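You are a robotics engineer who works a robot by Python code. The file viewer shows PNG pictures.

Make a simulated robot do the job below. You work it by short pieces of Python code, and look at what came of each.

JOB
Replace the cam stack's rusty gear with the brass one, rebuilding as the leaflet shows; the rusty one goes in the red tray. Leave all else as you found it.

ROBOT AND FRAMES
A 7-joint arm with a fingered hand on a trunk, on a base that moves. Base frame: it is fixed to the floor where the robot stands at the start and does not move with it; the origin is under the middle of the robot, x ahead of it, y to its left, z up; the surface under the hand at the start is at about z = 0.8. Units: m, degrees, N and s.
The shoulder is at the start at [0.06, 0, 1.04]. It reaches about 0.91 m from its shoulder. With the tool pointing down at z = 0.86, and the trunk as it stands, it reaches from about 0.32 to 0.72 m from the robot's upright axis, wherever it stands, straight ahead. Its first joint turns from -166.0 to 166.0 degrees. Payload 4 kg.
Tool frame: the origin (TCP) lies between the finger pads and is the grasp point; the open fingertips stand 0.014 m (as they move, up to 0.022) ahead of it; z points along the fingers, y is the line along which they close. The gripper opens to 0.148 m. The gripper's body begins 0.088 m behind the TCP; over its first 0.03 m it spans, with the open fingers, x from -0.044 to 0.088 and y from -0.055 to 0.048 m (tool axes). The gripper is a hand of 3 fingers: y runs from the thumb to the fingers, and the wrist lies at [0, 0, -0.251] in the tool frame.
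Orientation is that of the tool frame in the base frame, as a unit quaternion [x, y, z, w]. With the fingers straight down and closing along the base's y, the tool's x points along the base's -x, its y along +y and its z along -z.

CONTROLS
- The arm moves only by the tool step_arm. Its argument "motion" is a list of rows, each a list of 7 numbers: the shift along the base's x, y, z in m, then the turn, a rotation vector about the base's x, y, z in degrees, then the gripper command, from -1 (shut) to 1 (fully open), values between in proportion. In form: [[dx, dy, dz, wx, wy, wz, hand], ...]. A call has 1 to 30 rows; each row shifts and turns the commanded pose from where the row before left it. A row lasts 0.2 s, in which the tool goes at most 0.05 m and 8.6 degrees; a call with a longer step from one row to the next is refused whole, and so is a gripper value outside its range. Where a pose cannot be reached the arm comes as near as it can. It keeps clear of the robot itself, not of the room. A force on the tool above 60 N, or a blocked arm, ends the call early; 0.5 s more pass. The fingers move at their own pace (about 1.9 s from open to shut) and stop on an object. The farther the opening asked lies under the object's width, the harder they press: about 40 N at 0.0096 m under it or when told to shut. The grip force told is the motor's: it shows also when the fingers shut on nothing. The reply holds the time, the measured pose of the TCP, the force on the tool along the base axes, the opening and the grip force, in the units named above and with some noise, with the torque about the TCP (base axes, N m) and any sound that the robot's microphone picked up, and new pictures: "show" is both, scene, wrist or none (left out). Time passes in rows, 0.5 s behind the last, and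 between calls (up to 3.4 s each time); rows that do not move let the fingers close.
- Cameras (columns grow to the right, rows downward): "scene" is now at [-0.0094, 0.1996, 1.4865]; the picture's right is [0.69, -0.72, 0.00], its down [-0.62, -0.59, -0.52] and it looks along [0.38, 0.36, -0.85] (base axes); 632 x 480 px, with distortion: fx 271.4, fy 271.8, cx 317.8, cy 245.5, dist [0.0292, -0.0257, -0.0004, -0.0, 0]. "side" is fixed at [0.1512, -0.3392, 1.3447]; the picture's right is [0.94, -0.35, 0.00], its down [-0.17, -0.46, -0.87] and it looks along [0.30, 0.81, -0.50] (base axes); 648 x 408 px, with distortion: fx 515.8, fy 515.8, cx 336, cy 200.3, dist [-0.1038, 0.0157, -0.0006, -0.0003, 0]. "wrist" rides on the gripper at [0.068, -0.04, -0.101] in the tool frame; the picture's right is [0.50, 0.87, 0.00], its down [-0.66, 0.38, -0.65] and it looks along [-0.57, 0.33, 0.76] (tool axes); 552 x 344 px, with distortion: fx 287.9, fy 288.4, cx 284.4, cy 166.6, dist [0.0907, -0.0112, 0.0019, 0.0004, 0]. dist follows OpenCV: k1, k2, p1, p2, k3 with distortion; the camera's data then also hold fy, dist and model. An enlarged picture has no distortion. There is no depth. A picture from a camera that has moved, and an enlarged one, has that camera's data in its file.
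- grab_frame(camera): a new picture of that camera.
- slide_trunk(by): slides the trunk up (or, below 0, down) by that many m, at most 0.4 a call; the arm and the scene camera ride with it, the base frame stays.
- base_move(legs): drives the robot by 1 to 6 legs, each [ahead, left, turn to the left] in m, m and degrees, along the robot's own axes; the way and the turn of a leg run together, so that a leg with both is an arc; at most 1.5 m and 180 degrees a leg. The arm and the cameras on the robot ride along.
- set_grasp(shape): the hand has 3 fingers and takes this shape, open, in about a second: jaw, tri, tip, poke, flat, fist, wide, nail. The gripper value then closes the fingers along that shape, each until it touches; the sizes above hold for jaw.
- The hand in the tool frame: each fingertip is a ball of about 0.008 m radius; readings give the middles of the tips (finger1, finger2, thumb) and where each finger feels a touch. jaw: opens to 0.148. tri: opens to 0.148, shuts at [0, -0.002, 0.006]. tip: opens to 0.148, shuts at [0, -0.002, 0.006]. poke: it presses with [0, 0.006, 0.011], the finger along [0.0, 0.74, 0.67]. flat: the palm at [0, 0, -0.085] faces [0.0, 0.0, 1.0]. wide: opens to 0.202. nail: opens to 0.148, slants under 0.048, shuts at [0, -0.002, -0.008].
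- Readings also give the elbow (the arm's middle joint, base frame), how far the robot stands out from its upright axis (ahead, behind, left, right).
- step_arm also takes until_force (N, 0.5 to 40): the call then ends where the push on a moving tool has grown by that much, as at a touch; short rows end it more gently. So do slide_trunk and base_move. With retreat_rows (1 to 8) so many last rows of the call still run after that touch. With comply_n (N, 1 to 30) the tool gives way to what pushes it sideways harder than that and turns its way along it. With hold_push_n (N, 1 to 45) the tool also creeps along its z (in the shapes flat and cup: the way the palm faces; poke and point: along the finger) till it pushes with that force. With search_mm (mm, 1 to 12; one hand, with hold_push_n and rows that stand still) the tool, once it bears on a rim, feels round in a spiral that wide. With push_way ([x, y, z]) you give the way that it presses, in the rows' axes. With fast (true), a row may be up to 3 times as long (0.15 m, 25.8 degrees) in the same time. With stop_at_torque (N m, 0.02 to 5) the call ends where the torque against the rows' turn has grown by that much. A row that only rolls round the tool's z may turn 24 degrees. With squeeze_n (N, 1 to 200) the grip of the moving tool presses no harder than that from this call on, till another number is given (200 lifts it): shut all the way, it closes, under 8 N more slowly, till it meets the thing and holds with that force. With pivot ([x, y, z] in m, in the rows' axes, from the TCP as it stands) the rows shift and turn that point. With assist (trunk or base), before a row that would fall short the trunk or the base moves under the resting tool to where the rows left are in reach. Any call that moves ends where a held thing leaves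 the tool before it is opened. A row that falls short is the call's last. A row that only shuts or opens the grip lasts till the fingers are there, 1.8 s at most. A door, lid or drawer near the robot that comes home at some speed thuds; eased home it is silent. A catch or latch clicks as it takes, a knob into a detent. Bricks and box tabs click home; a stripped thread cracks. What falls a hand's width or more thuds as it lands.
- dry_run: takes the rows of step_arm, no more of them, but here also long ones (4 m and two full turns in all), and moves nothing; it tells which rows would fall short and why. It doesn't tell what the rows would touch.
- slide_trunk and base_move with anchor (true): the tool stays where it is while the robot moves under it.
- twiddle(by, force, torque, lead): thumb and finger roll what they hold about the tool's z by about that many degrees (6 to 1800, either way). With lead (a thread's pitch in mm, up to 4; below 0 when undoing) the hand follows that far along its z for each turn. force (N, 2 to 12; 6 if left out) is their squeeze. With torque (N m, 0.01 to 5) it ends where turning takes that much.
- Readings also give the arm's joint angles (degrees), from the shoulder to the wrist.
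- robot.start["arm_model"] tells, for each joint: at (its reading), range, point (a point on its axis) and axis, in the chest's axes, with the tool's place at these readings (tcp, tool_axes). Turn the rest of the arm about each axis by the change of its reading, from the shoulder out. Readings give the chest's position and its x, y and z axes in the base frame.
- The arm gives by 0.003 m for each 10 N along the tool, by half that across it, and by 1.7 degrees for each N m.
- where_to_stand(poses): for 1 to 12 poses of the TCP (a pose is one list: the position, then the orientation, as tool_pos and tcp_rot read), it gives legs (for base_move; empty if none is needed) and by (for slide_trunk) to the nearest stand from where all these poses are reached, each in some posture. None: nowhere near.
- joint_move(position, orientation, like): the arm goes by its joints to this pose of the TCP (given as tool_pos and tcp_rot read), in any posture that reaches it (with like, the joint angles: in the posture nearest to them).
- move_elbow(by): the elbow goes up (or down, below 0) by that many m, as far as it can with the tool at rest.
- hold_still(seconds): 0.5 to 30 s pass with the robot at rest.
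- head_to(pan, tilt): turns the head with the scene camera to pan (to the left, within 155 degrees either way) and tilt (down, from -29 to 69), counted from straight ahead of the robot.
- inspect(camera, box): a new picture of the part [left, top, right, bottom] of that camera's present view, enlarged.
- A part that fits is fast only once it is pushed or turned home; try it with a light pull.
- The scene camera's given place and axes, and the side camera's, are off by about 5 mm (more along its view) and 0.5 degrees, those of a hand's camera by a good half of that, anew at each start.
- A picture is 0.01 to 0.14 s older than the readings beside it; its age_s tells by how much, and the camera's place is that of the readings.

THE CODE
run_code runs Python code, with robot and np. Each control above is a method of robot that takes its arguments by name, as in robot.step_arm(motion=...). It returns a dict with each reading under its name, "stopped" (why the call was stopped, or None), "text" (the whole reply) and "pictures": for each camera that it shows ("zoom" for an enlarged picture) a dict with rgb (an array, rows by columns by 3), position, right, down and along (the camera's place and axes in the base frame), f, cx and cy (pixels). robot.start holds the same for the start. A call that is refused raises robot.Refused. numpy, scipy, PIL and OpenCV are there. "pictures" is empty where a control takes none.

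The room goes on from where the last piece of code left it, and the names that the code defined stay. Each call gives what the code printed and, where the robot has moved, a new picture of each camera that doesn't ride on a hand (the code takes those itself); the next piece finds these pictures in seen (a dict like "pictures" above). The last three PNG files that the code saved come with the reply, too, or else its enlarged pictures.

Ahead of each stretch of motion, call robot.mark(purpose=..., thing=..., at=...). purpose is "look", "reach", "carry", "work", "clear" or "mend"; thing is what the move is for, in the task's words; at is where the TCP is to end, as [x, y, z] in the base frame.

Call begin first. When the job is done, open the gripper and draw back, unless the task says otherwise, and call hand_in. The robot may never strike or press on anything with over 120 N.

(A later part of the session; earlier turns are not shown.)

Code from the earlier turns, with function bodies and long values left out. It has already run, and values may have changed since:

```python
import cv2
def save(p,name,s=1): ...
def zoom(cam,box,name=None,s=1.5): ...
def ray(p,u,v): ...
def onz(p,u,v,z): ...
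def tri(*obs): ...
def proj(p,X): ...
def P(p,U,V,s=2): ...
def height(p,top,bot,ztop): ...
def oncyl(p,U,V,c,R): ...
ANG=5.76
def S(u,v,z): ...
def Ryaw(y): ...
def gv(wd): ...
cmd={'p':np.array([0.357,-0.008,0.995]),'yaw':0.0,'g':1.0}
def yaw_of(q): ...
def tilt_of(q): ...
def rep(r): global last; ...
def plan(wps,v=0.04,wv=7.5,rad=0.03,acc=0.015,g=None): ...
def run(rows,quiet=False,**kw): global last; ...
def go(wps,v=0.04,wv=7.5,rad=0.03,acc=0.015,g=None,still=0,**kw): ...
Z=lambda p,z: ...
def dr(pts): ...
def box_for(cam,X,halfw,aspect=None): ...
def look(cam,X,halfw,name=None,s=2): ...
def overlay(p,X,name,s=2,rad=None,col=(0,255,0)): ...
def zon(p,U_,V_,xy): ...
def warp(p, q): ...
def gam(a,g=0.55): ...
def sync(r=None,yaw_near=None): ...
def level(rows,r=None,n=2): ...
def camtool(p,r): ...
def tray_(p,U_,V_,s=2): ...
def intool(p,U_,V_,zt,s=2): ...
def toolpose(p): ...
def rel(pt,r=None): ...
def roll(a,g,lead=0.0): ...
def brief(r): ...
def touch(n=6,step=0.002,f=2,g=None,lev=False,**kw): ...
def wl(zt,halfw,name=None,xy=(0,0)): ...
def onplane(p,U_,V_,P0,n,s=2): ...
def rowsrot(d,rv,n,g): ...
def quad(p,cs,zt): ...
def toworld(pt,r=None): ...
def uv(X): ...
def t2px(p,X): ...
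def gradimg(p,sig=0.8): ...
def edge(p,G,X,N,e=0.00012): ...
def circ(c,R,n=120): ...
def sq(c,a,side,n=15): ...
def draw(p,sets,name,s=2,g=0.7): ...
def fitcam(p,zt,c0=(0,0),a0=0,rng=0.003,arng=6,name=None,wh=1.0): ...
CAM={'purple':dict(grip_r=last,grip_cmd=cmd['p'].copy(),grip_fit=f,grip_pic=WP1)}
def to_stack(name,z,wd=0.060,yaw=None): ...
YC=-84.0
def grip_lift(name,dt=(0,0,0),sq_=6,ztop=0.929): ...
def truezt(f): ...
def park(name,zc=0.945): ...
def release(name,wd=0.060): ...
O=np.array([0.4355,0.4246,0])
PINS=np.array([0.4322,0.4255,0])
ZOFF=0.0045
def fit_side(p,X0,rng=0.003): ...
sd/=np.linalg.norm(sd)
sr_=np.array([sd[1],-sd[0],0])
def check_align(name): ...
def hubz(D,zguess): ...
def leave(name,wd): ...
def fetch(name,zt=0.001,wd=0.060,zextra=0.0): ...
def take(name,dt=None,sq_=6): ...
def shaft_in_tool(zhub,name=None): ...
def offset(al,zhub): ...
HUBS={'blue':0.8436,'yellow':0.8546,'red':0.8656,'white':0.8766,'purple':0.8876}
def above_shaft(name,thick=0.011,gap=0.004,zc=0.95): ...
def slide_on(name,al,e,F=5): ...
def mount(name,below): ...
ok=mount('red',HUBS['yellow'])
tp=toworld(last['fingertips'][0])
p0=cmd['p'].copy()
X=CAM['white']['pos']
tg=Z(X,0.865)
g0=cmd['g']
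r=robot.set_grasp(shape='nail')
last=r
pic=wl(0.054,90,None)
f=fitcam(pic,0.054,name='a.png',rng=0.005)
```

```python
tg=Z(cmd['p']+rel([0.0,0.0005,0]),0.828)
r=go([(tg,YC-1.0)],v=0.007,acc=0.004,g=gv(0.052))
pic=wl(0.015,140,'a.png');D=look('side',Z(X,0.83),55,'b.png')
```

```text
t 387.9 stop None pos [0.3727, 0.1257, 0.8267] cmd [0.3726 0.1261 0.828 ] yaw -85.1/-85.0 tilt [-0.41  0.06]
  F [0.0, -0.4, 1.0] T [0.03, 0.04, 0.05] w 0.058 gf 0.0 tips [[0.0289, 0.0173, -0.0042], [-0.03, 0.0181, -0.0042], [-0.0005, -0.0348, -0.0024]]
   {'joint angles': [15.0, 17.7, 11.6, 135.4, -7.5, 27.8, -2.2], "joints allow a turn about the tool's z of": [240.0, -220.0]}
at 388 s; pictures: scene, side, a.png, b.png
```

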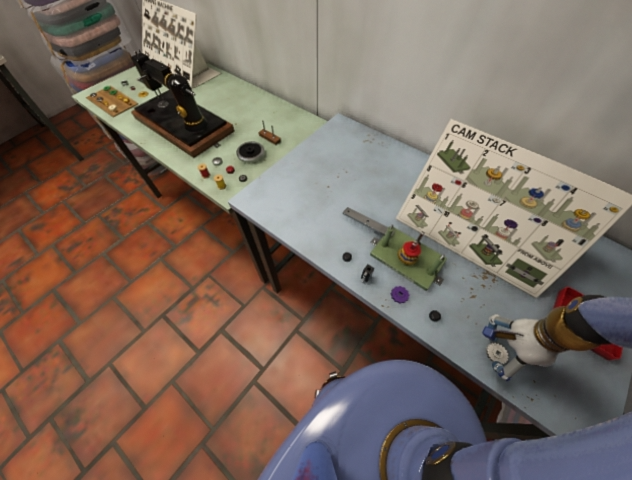

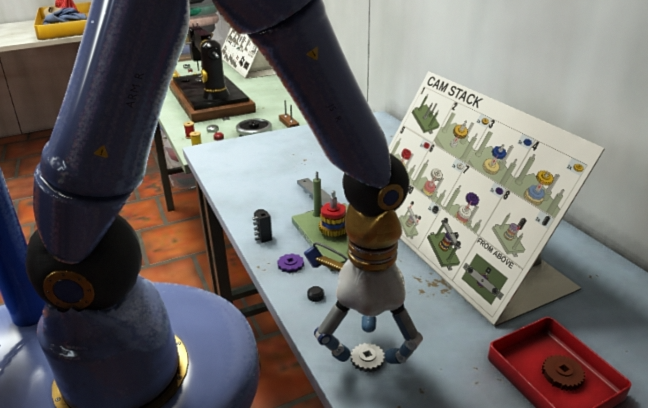

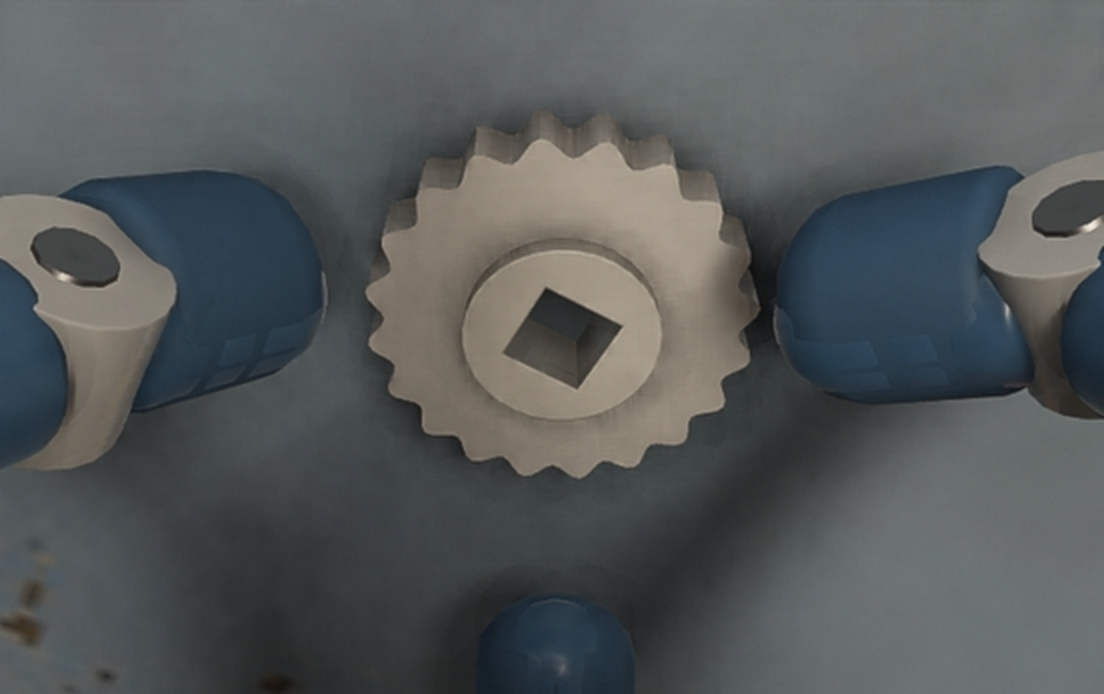

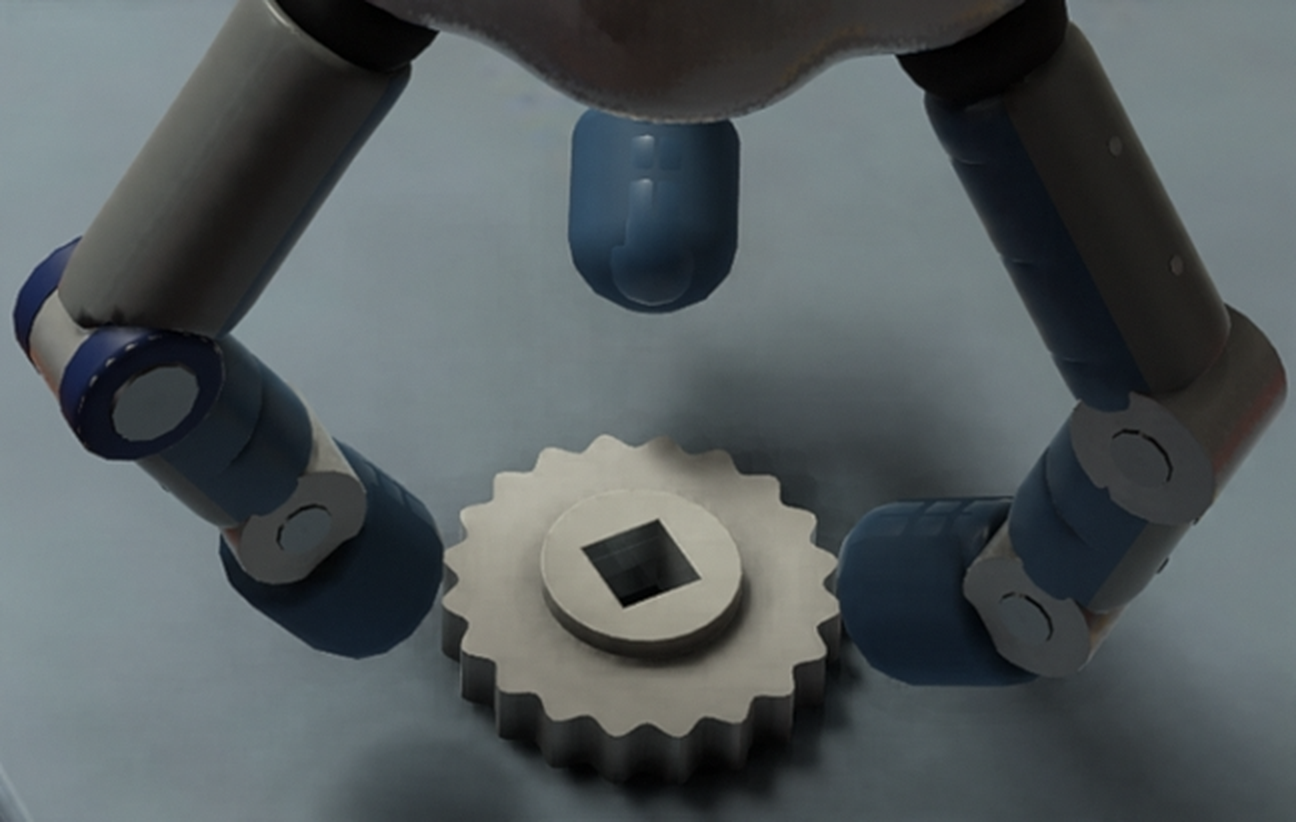

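```python
g=gv(0.049)
rows=[[0,0,-0.0045,0,0,0,g]]*4+[[0,0,-0.002,0,0,0,g]]*5
rows=level([list(x) for x in rows])
r=run(rows,until_force=3);sync()
pic=wl(-0.003,140,None);f=fitcam(pic,-0.006,name='a.png',rng=0.004);print(f,truezt(f));D=look('side',Z(X,0.815),50,'b.png')
```

```text
t 390.6 stop stopped in row 9: the force on the tool changed by as much as was asked; the commanded pose now lies on the row's line, as far along as the tool got pos [0.3734, 0.1259, 0.8004] cmd [0.3726 0.1261 0.8   ] yaw -85.1/-85.0 tilt [0.32 0.01]
  F [-0.6, 0.6, 1.2] T [-0.03, 0.02, -0.03] w 0.0489 gf 0.1 tips [[0.0277, 0.016, -0.0084], [-0.0279, 0.0161, -0.0082], [-0.0001, -0.0316, -0.0068]]
   {'touch': [None, None, [-0.0003, -0.0286, 0.0019]], 'joint angles': [13.2, 22.0, 9.8, 136.4, -9.7, 22.0, -0.1], "joints allow a turn about the tool's z of": [240.0, -230.0], 'stopped in row 9': "the force on the tool changed by as much as was asked; the commanded pose now lies on the row's line, as far along as the tool got"}
{'c': array([-0.0027,  0.0022, -0.006 ]), 'a': np.float64(-0.8706463963634854), 'k': np.float64(103.81029192027167), 'score': np.float64(2.1703638141506696)} [-0.0002  0.0007 -0.0095]
at 391 s; pictures: scene, side, a.png, b.png
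```

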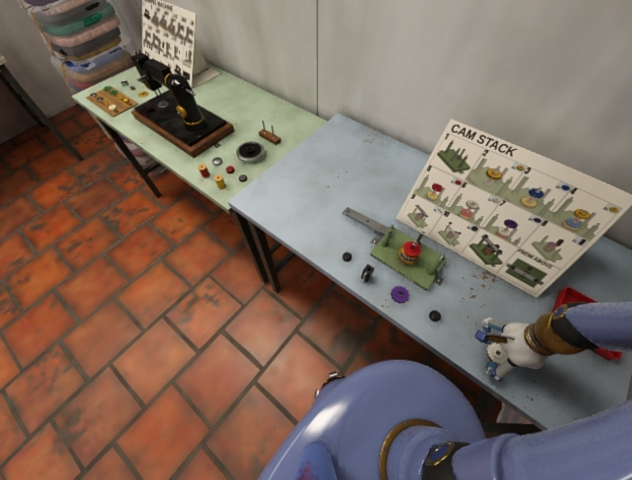

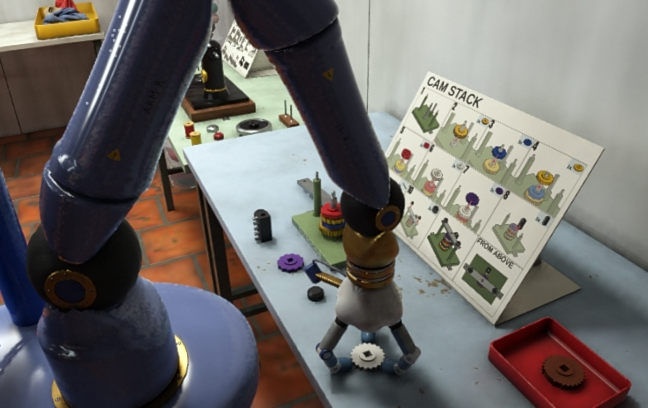

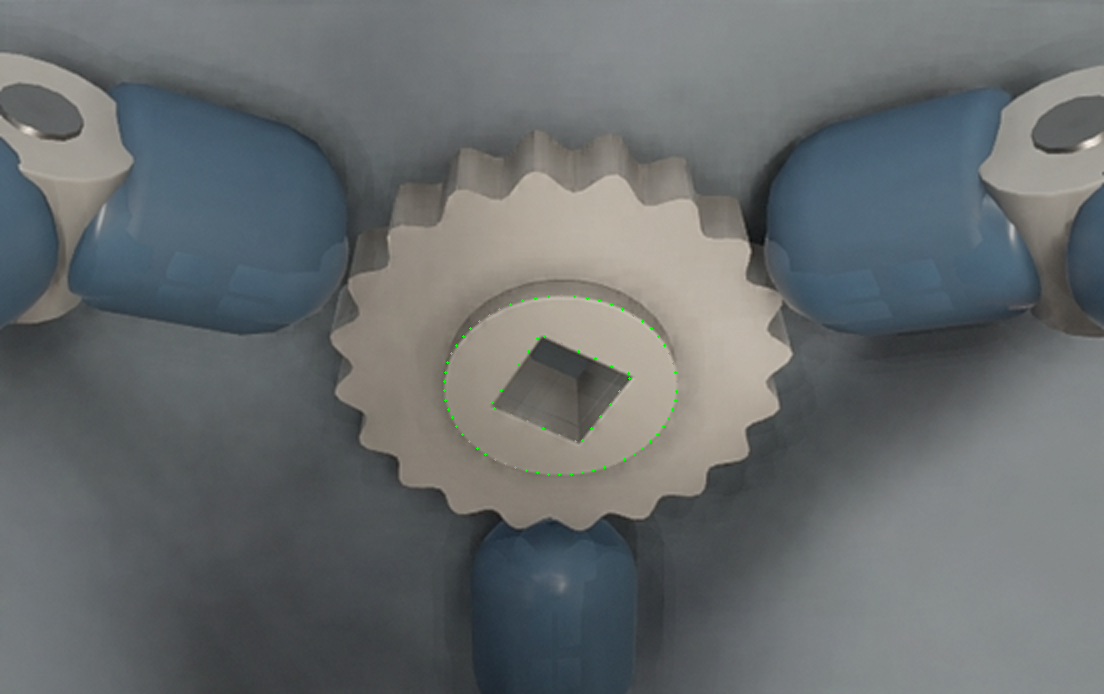

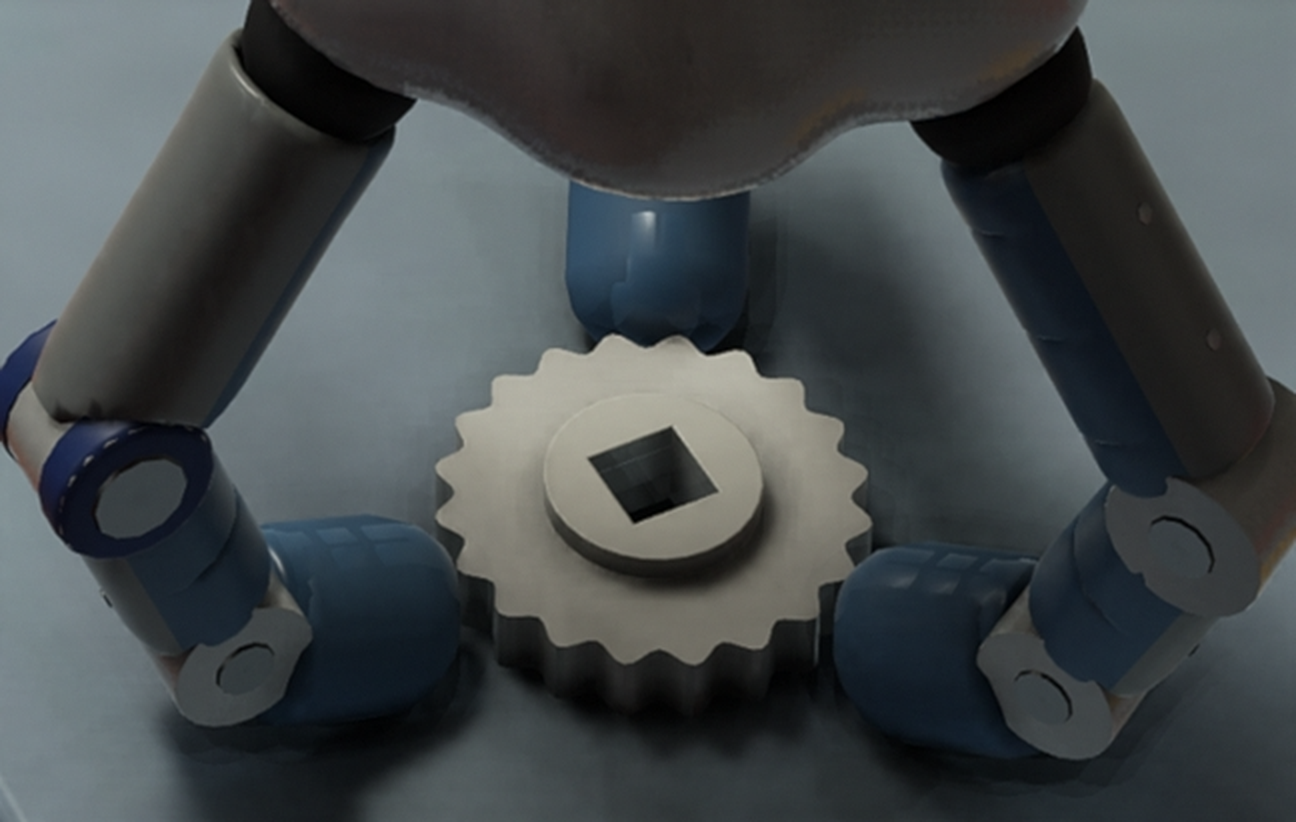

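```python
r=run([[0,0,0,0,0,0,g]]*3+[[0,0,0,0,0,0,-1]]*2,squeeze_n=5,hold_push_n=4);sync()
pic=wl(-0.006,140,None);f=fitcam(pic,-0.0095,name='a.png',rng=0.003);print(f,truezt(f));D=look('side',Z(X,0.815),50,'b.png')
```

```text
t 392.2 stop None pos [0.3736, 0.126, 0.7994] cmd [0.3734 0.1259 0.8004] yaw -85.1/-85.1 tilt [0.16 0.01]
  F [-0.5, -0.2, 3.8] T [-0.02, 0.05, 0.03] w 0.0458 gf 4.4 tips [[0.0249, 0.0146, -0.0094], [-0.0244, 0.0149, -0.0089], [-0.0001, -0.0299, -0.0075]]
   {'mean force': [-0.02, -0.18, 2.82], 'touch': [[0.0196, 0.0111, -0.0086], [-0.0203, 0.0112, -0.0082], [0.0005, -0.0258, -0.0052]], 'joint angles': [13.1, 22.2, 9.7, 136.3, -9.8, 21.8, 0.0], "joints allow a turn about the tool's z of": [240.0, -230.0]}
{'c': array([-0.0017, -0.0002, -0.0095]), 'a': np.float64(-0.2666122367452326), 'k': np.float64(101.96382854101866), 'score': np.float64(2.2112685830894483)} [-0.0004 -0.0009 -0.0113]
at 392 s; pictures: scene, side, a.png, b.png
```

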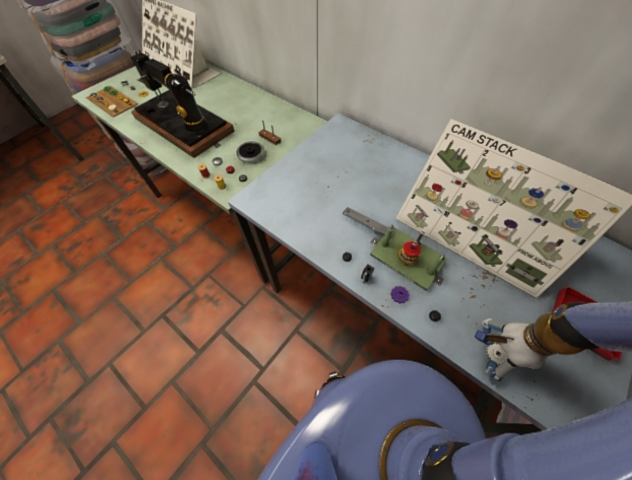

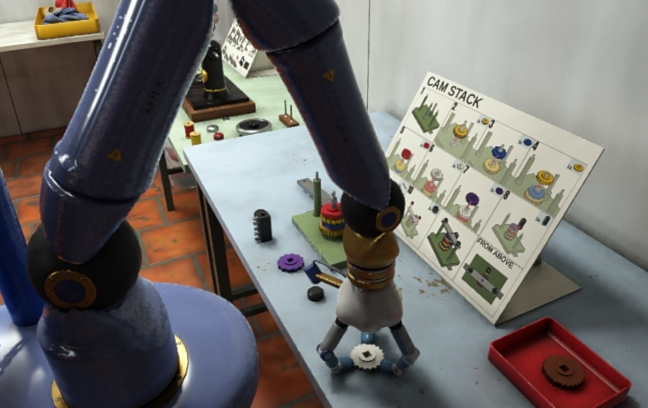

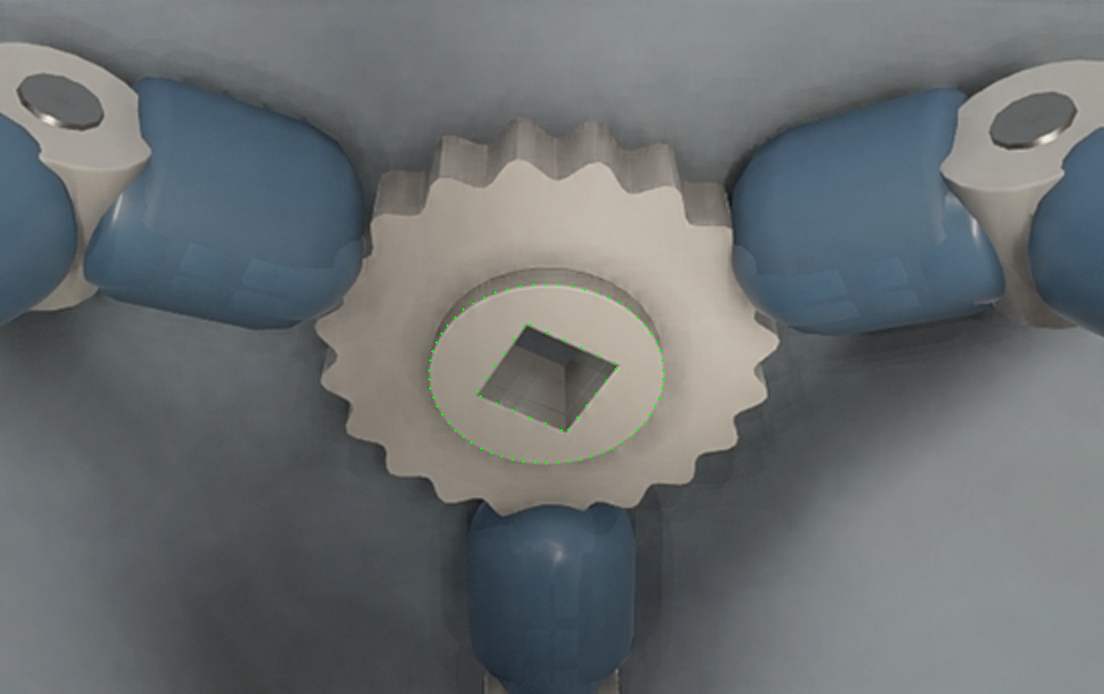

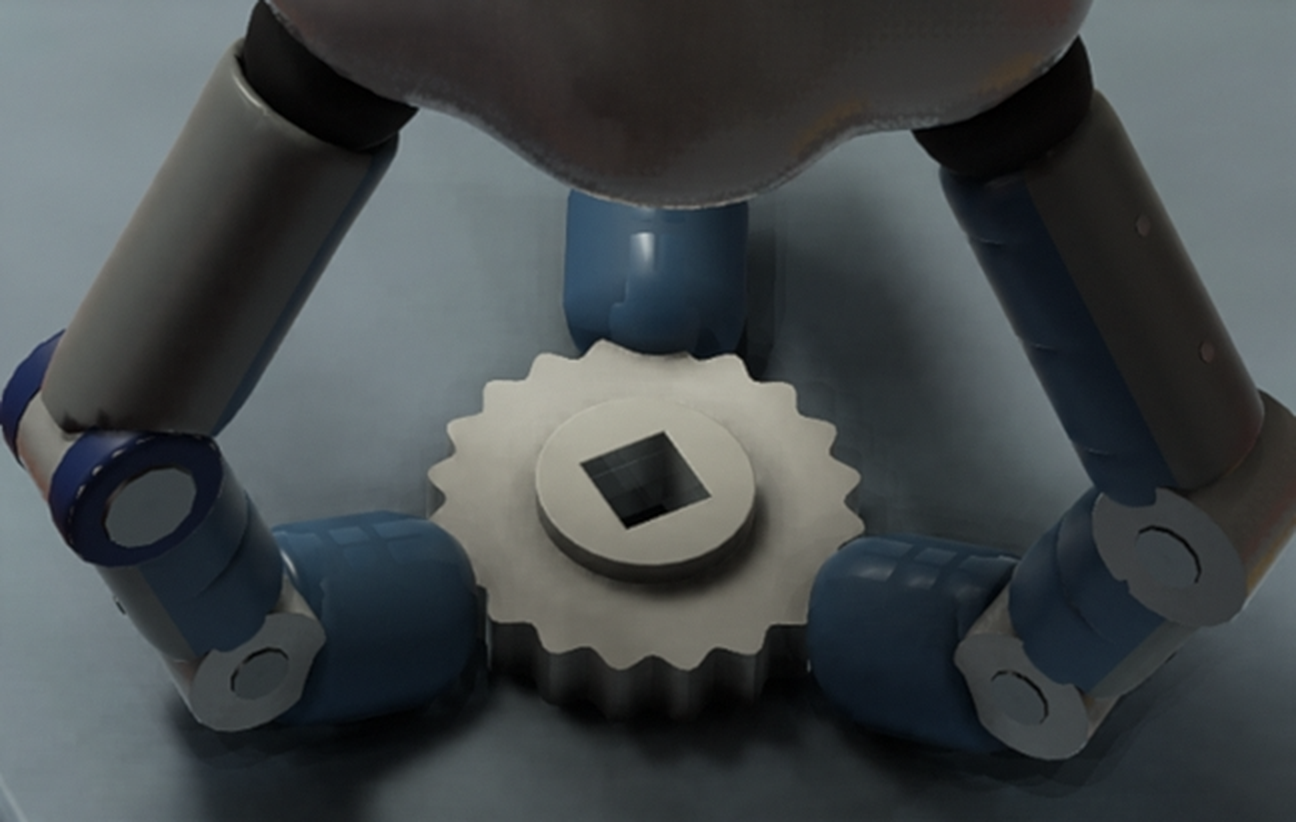

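```python
robot.mark(purpose='carry',thing='white cam',at=[*map(float,S(0,0,0.869))])
r=run([[0,0,0.002,0,0,0,-1],[0,0,0.003,0,0,0,-1]],squeeze_n=4)
p1=wl(-0.006,140,None)
r2=robot.hold_still(seconds=1.2);last=r2;rep(r2)
p2=wl(-0.006,140,None)
for p in (p1,p2):
    f=fitcam(p,-0.011,name='a.png',rng=0.002);print(f,truezt(f))
def flow(p1,p2,box):
    a=cv2.cvtColor(p1['rgb'],cv2.COLOR_RGB2GRAY).astype(np.float32);b=cv2.cvtColor(p2['rgb'],cv2.COLOR_RGB2GRAY).astype(np.float32)
    x0,y0,x1,y1=box;A=a[y0:y1,x0:x1];B=b[y0:y1,x0:x1];W_=np.eye(2,3,dtype=np.float32)
    cc,W_=cv2.findTransformECC(A,B,W_,cv2.MOTION_TRANSLATION,(3,100,1e-6),None,3);return W_[:,2],cc
import cv2
print(p1['rgb'].shape,p1['f'])
print('hub',flow(p1,p2,[205,125,340,240]),'top rim',flow(p1,p2,[225,70,330,110]))
```

```text
t 392.9 stop None pos [0.3724, 0.1261, 0.8045] cmd [0.3736 0.126  0.8044] yaw -84.9/-85.1 tilt [0.32 0.01]
  F [0.4, -0.4, 0.2] T [-0.02, -0.02, -0.02] w 0.0458 gf 4.0 tips [[0.0249, 0.0146, -0.0094], [-0.0255, 0.0136, -0.0087], [0.0006, -0.031, -0.0081]]
   {'touch': [[0.0194, 0.0104, -0.0081], [-0.0195, 0.0116, -0.0078], [0.0001, -0.0243, -0.0081]], 'joint angles': [13.4, 21.4, 10.0, 136.4, -9.4, 22.5, -0.4], "joints allow a turn about the tool's z of": [240.0, -230.0]}
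t 394.1 stop None pos [0.3726, 0.126, 0.8044] cmd [0.3736 0.126  0.8044] yaw -85.1/-85.1 tilt [0.32 0.01]
  F [-0.2, -0.6, -0.3] T [0.01, -0.01, 0.0] w 0.0458 gf 4.2 tips [[0.0249, 0.0146, -0.0094], [-0.0255, 0.0136, -0.0087], [0.0006, -0.031, -0.0081]]
   {'mean force': [-0.04, 0.06, -0.02], 'touch': [[0.02, 0.0093, -0.0088], [-0.0202, 0.011, -0.008], [-0.0011, -0.0237, -0.0084]], 'joint angles': [13.4, 21.4, 10.0, 136.3, -9.4, 22.5, -0.3]}
{'c': array([-0.0004, -0.001 , -0.011 ]), 'a': np.float64(1.285829540221587), 'k': np.float64(99.5610729699622), 'score': np.float64(2.227741220034573)} [-0.0007 -0.0009 -0.0106]
{'c': array([-0.0004, -0.001 , -0.011 ]), 'a': np.float64(1.271662892809629), 'k': np.float64(99.56423814435762), 'score': np.float64(2.217828779604179)} [-0.0007 -0.0009 -0.0106]
(347, 552, 3) 575.7
hub (array([ 0.1396, -0.02  ], dtype=float32), 0.9975454133163673) top rim (array([-0.0373, -0.0691], dtype=float32), 0.9988422713890462)
at 394 s; pictures: scene, side, a.png
```

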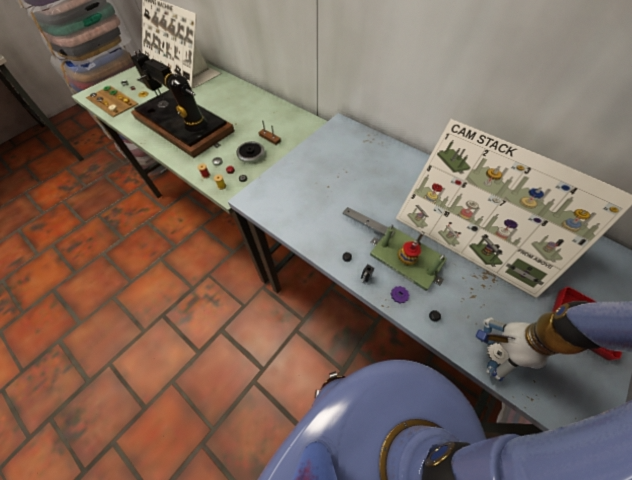

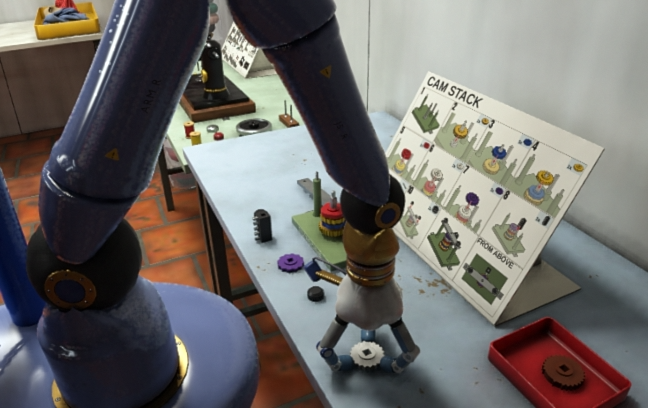

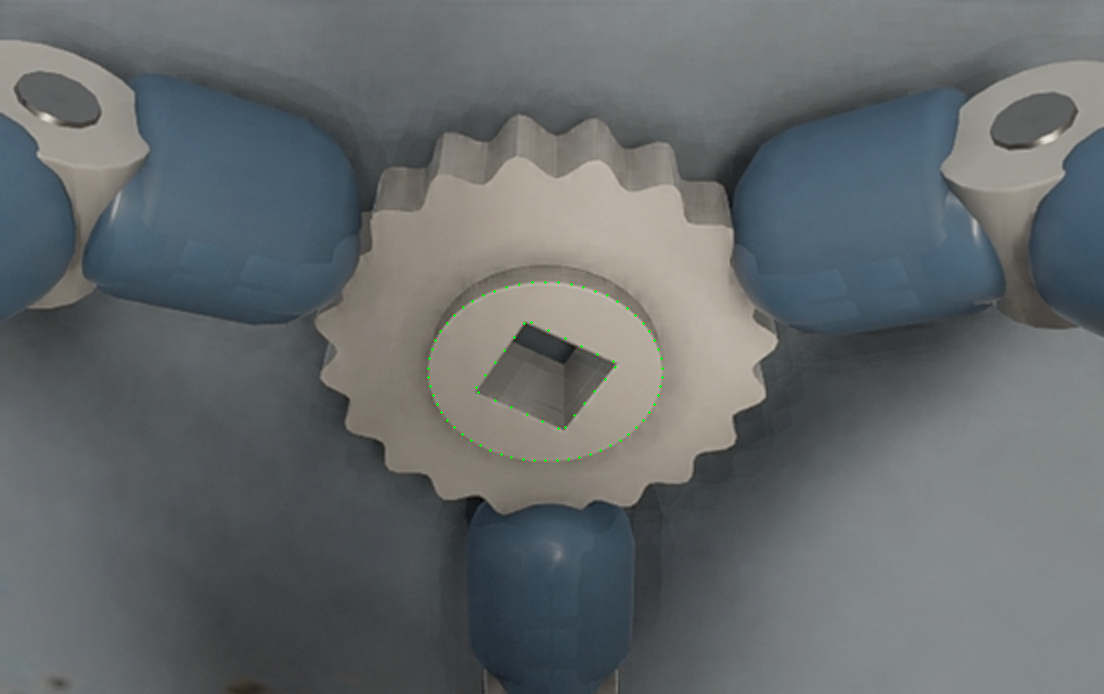

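```python
ZT0=-0.0106
def check_align(name):
    pic=wl(ZT0+0.002,130,None);f=fitcam(pic,ZT0,name='a.png');c=truezt(f);X=toworld(c)
    D=look('side',Z(PINS,0.905),45,'b.png')
    Xs,a,s_=fit_side(D,Z(PINS,X[2]-ZOFF))
    print('fit',f,c);print('hole - shaft by readings',(X-O)[:2],' by side camera: lateral %.4f depth %.4f ang %.1f score %.2f'%((Xs-PINS)@sr_,(Xs-PINS)@sd,a-ANG,s_),' readings: lateral %.4f depth %.4f'%((X-O)@sr_,(X-O)@sd))
    return dict(lat=(Xs-PINS)@sr_,dep=(Xs-PINS)@sd,rl=(X-O)@sr_,rd=(X-O)@sd,c=c,f=f,pic=pic)
def slide_on(name,al,e,F=5):
    zseat=HUBS[name]+0.0036+al['c'][2];z0=last['tool_pos'][2];a=al['f']['a']-0.3-(yaw_of(last['tcp_rot'])-YC)
    if abs(a)<0.8:a=0
    rows=[[*map(float,-e+[0,0,-0.002]),0,0,float(a),-1]]
    L=z0-0.002-(zseat+0.003);n=int(np.ceil(L/0.0045));rows+=[[0,0,-L/n,0,0,0,-1]]*n+[[0,0,-0.002,0,0,0,-1]]*5
    r=run(rows,until_force=F)
    pic=wl(ZT0+0.002,130,None);f=fitcam(pic,ZT0,name='a.png');print(f,truezt(f));D=look('side',S(0,0,0.875),50,'b.png')
    hz=hubz(D,HUBS[name]);print('expected TCP z %.4f; hub z by side'%zseat,hz,'should be',HUBS[name])
    return abs(hz[0]-HUBS[name])<0.0012
CAM['white']['up_fit']=f
al=above_shaft('white',zc=0.935);e=offset(al,HUBS['red']+0.0036);print('e',e)
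```

```text
t 397.7 stop None pos [0.4376, 0.425, 0.9058] cmd [0.4363 0.4254 0.9078] yaw -83.4/-83.0 tilt [ 0.18 -0.31]
  F [0.5, 0.8, 0.2] T [0.0, 0.0, 0.01] w 0.0458 gf 4.1 tips [[0.0249, 0.0146, -0.0094], [-0.0269, 0.0134, -0.0077], [0.0006, -0.031, -0.0081]]
   {'touch': [[0.0195, 0.0094, -0.0076], [-0.0199, 0.0108, -0.0083], [0.0001, -0.0254, -0.0067]], 'joint angles': [-18.3, 28.9, 23.6, 99.7, -14.3, 54.5, 41.1], "joints allow a turn about the tool's z of": [190.0, -250.0]}
fit {'c': array([-0.0007, -0.001 , -0.0106]), 'a': np.float64(1.0980928574578317), 'k': np.float64(100.52752423752435), 'score': np.float64(2.2509348608649082)} [-0.0004 -0.0012 -0.0111]
hole - shaft by readings [ 0.0009 -0.    ]  by side camera: lateral 0.0003 depth -0.0001 ang 5.4 score 1.93  readings: lateral 0.0009 depth 0.0003
wrist: hole - shaft lateral 0.0004 depth -0.0005 (score 1.49)
two laterals: lateral 0.0003 depth -0.0005
e [ 0.0002 -0.0006  0.    ]
at 398 s; pictures: scene, side, a.png, b.png, c.png
```

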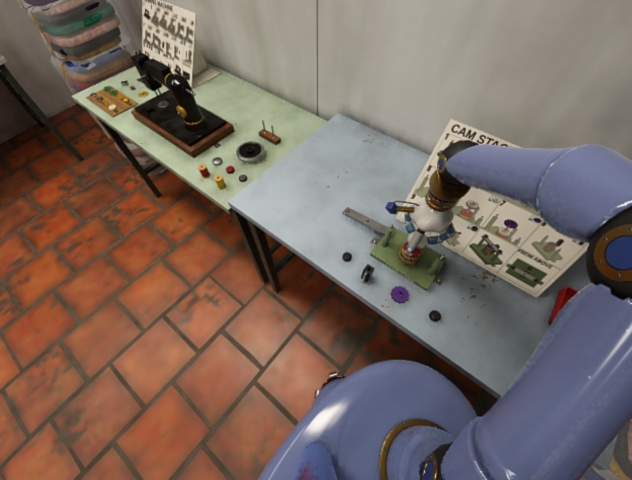

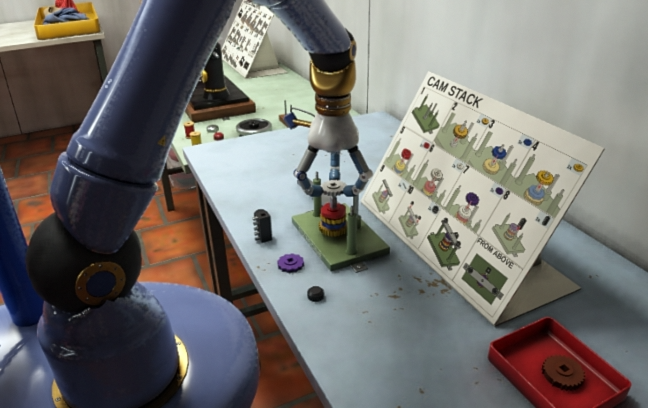

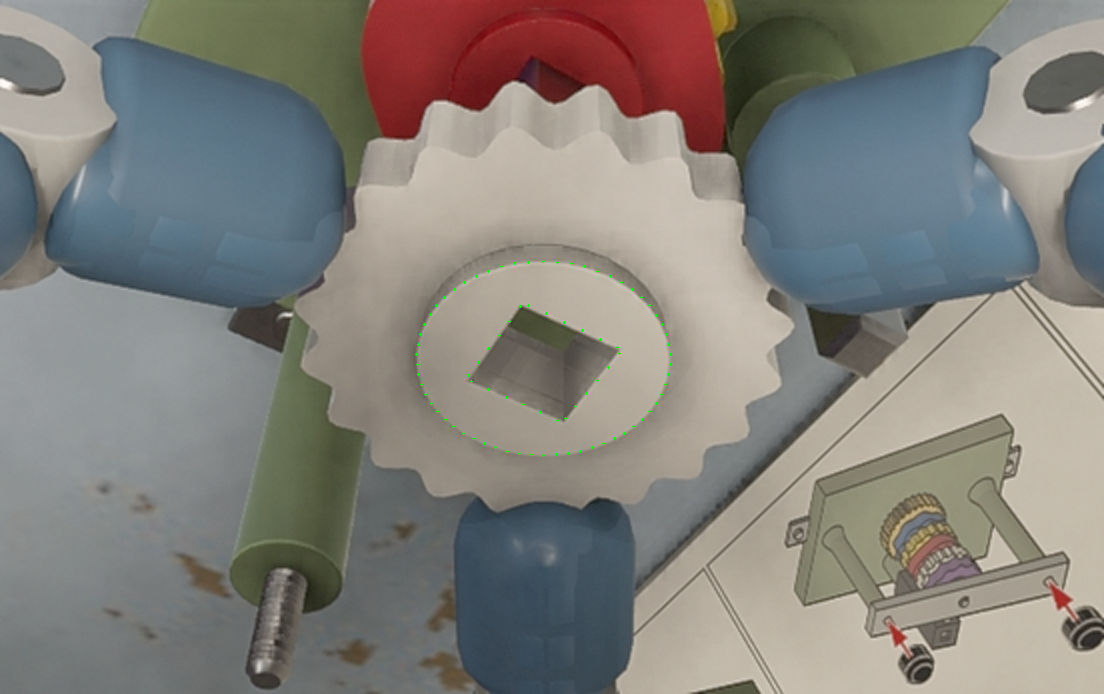

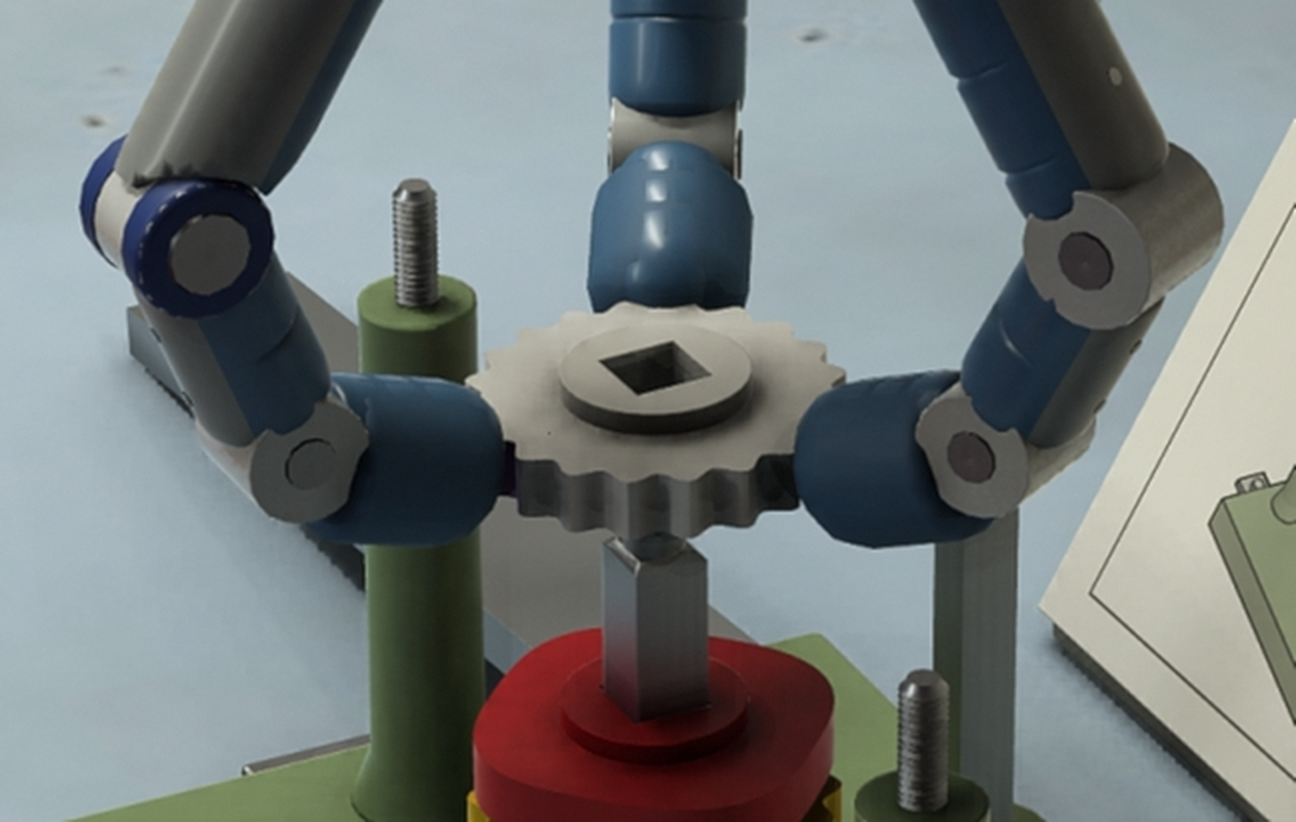

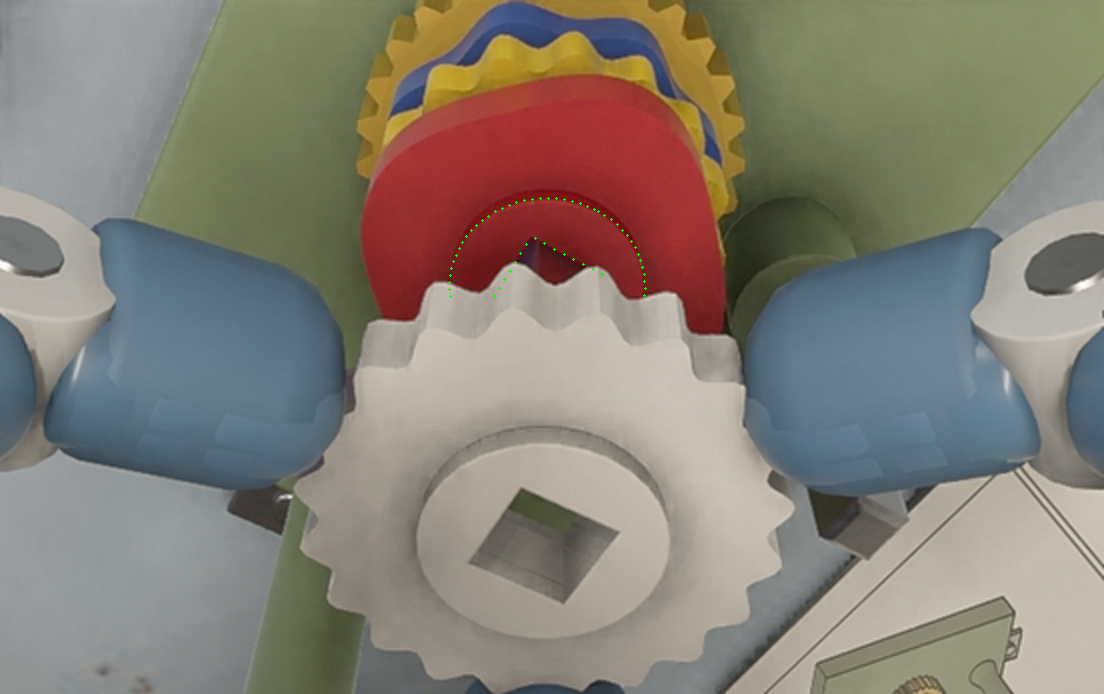

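```python
ok=slide_on('white',al,e,F=4);print(ok)
```

```text
t 400.9 stop stopped in row 14: the force on the tool changed by as much as was asked; the commanded pose now lies on the row's line, as far along as the tool got pos [0.4363, 0.4266, 0.8684] cmd [0.4361 0.4259 0.8641] yaw -83.4/-83.0 tilt [ 0.26 -0.23]
  F [-0.5, 0.2, 1.0] T [-0.02, 0.03, 0.0] w 0.0455 gf 3.6 tips [[0.0246, 0.0138, -0.0075], [-0.0269, 0.0134, -0.0077], [0.0001, -0.0296, -0.0073]]
   {'touch': [[0.0202, 0.0103, -0.0085], [-0.0198, 0.0113, -0.008], [0.0003, -0.0237, -0.0085]], 'joint angles': [-19.6, 32.4, 22.1, 101.5, -16.0, 49.2, 42.5], "joints allow a turn about the tool's z of": [190.0, -250.0], 'stopped in row 14': "the force on the tool changed by as much as was asked; the commanded pose now lies on the row's line, as far along as the tool got"}
{'c': array([-0.0015, -0.0002, -0.0106]), 'a': np.float64(0.434250222258164), 'k': np.float64(100.77646309805169), 'score': np.float64(1.5492895535928026)} [-0.001  -0.0005 -0.0113]
expected TCP z 0.8691; hub z by side (np.float64(0.8764382638400365), np.float64(1.49109297888009), np.float64(1.4827120393379134)) should be 0.8766
True
at 401 s; pictures: scene, side, a.png, b.png
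```

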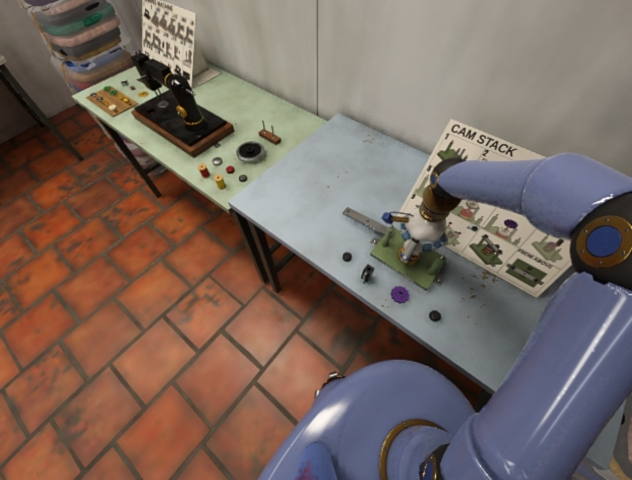

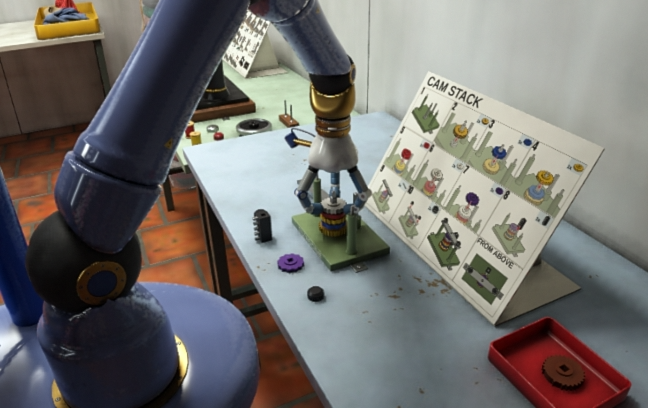

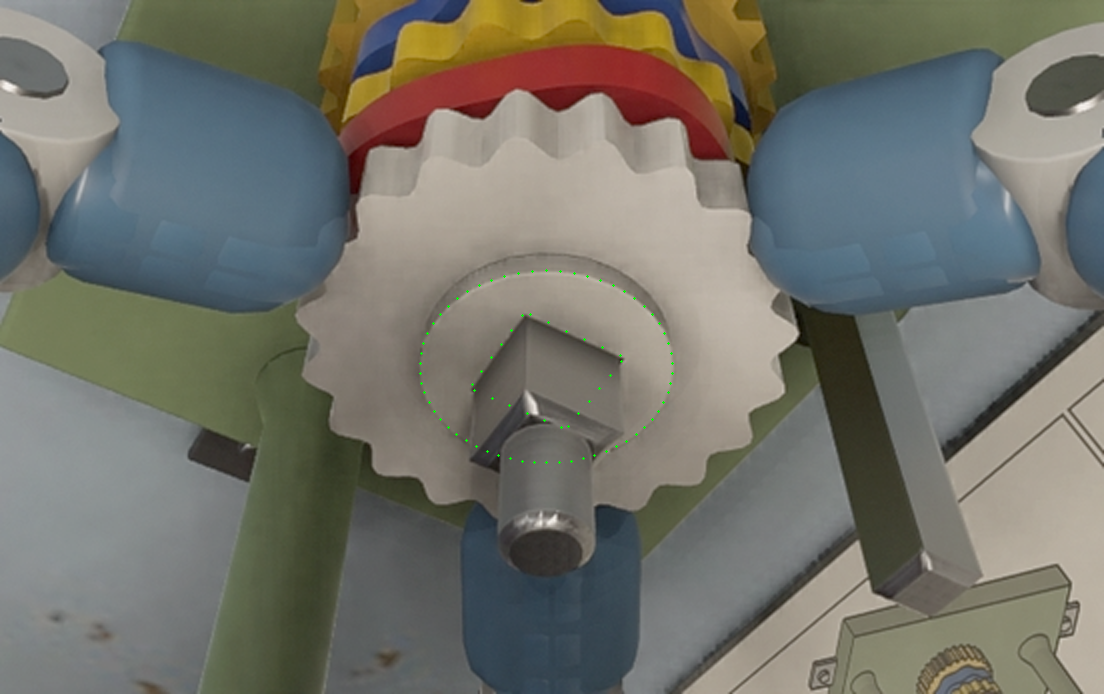

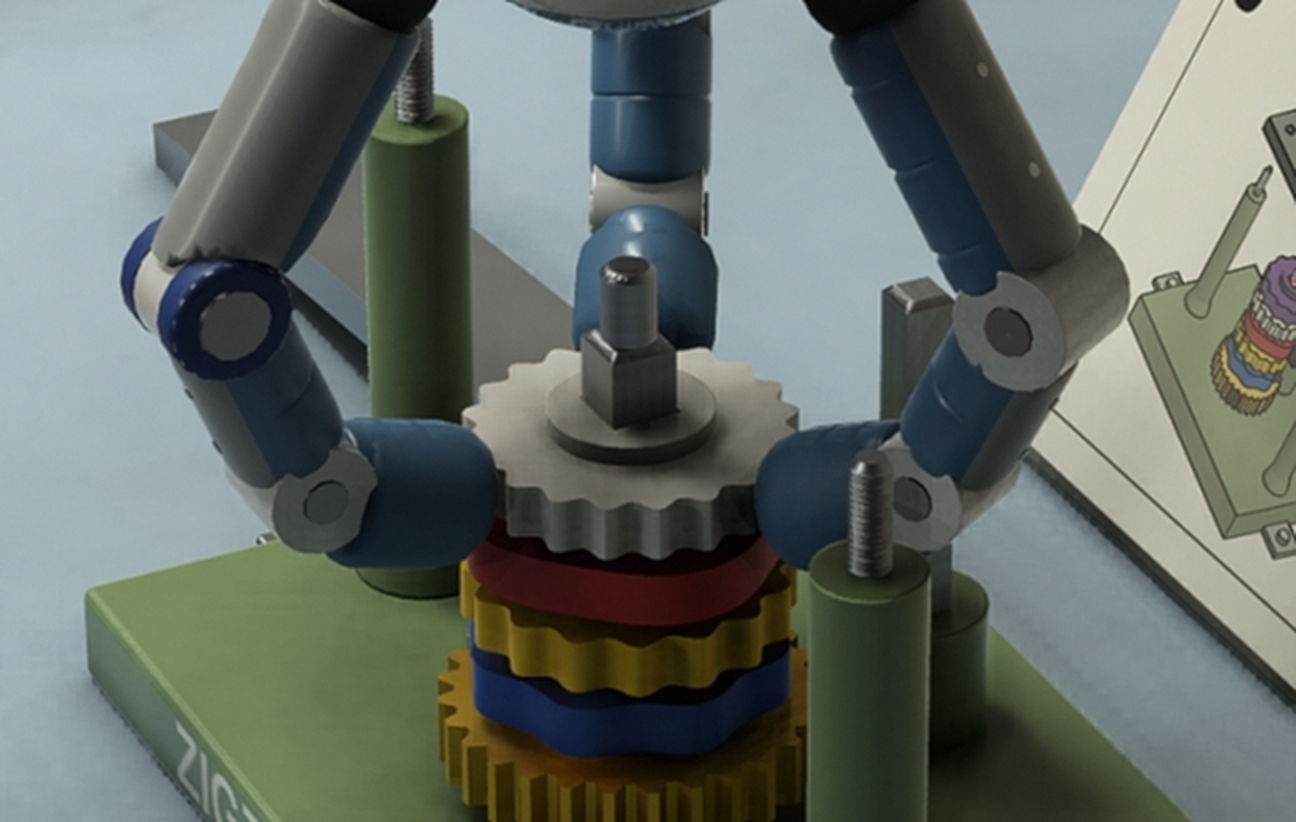

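```python
Xp=toworld(truezt(CAM['purple']['rel_fit']),CAM['purple']['rel_r']);print('purple',Xp,uv(Xp))
ps=seen['side']
for px in [(291,219),(331,262)]:
    q=onz(ps,px[0],px[1],0.808) if onz.__code__.co_argcount==4 else None
    print(q, None if q is None else uv(q))
CAM['purple']['pos']=Xp
leave('white cam',0.054)
p0=cmd['p'].copy();tg=Z(Xp,0.826)
robot.mark(purpose='reach',thing='purple cam',at=[float(Xp[0]),float(Xp[1]),0.80])
g0=cmd['g']
r=go([(Z(p0,0.925),None,g0),(Z(tg,0.92),YC,g0),(tg,YC,gv(0.050))],rad=0.035,acc=0.010,v=0.034)
pic=wl(0.012,130,None);f=fitcam(pic,0.015,name='a.png',rng=0.004);print(f,truezt(f),toworld(truezt(f)))
D=look('side',Z(Xp,0.83),55,'b.png')
```

```text
purple [0.3366 0.3752 0.8101] [-0.1034 -0.0392  0.8101]
[0.3715 0.5033 0.808 ] [-0.0558  0.0847  0.808 ]
[0.3969 0.3423 0.808 ] [-0.0467 -0.0781  0.808 ]
t 404.8 stop None pos [0.3357, 0.3752, 0.8252] cmd [0.3366 0.3752 0.826 ] yaw -83.8/-84.0 tilt [ 0.09 -0.08]
  F [0.2, -0.3, 0.1] T [-0.01, 0.03, 0.03] w 0.0505 gf 0.1 tips [[0.0282, 0.0157, -0.007], [-0.029, 0.0168, -0.006], [-0.0007, -0.0327, -0.0083]]
   {'joint angles': [-20.6, 23.4, 21.1, 127.3, -16.1, 31.6, 47.7], "joints allow a turn about the tool's z of": [200.0, -260.0]}
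{'c': array([ 0.0017, -0.0006,  0.015 ]), 'a': np.float64(0.18816689068398518), 'k': np.float64(98.87798438540081), 'score': np.float64(1.6825343298989348)} [ 0.001  -0.0001  0.0163] [0.3355 0.3762 0.8089]
at 405 s; pictures: scene, side, a.png, b.png
```

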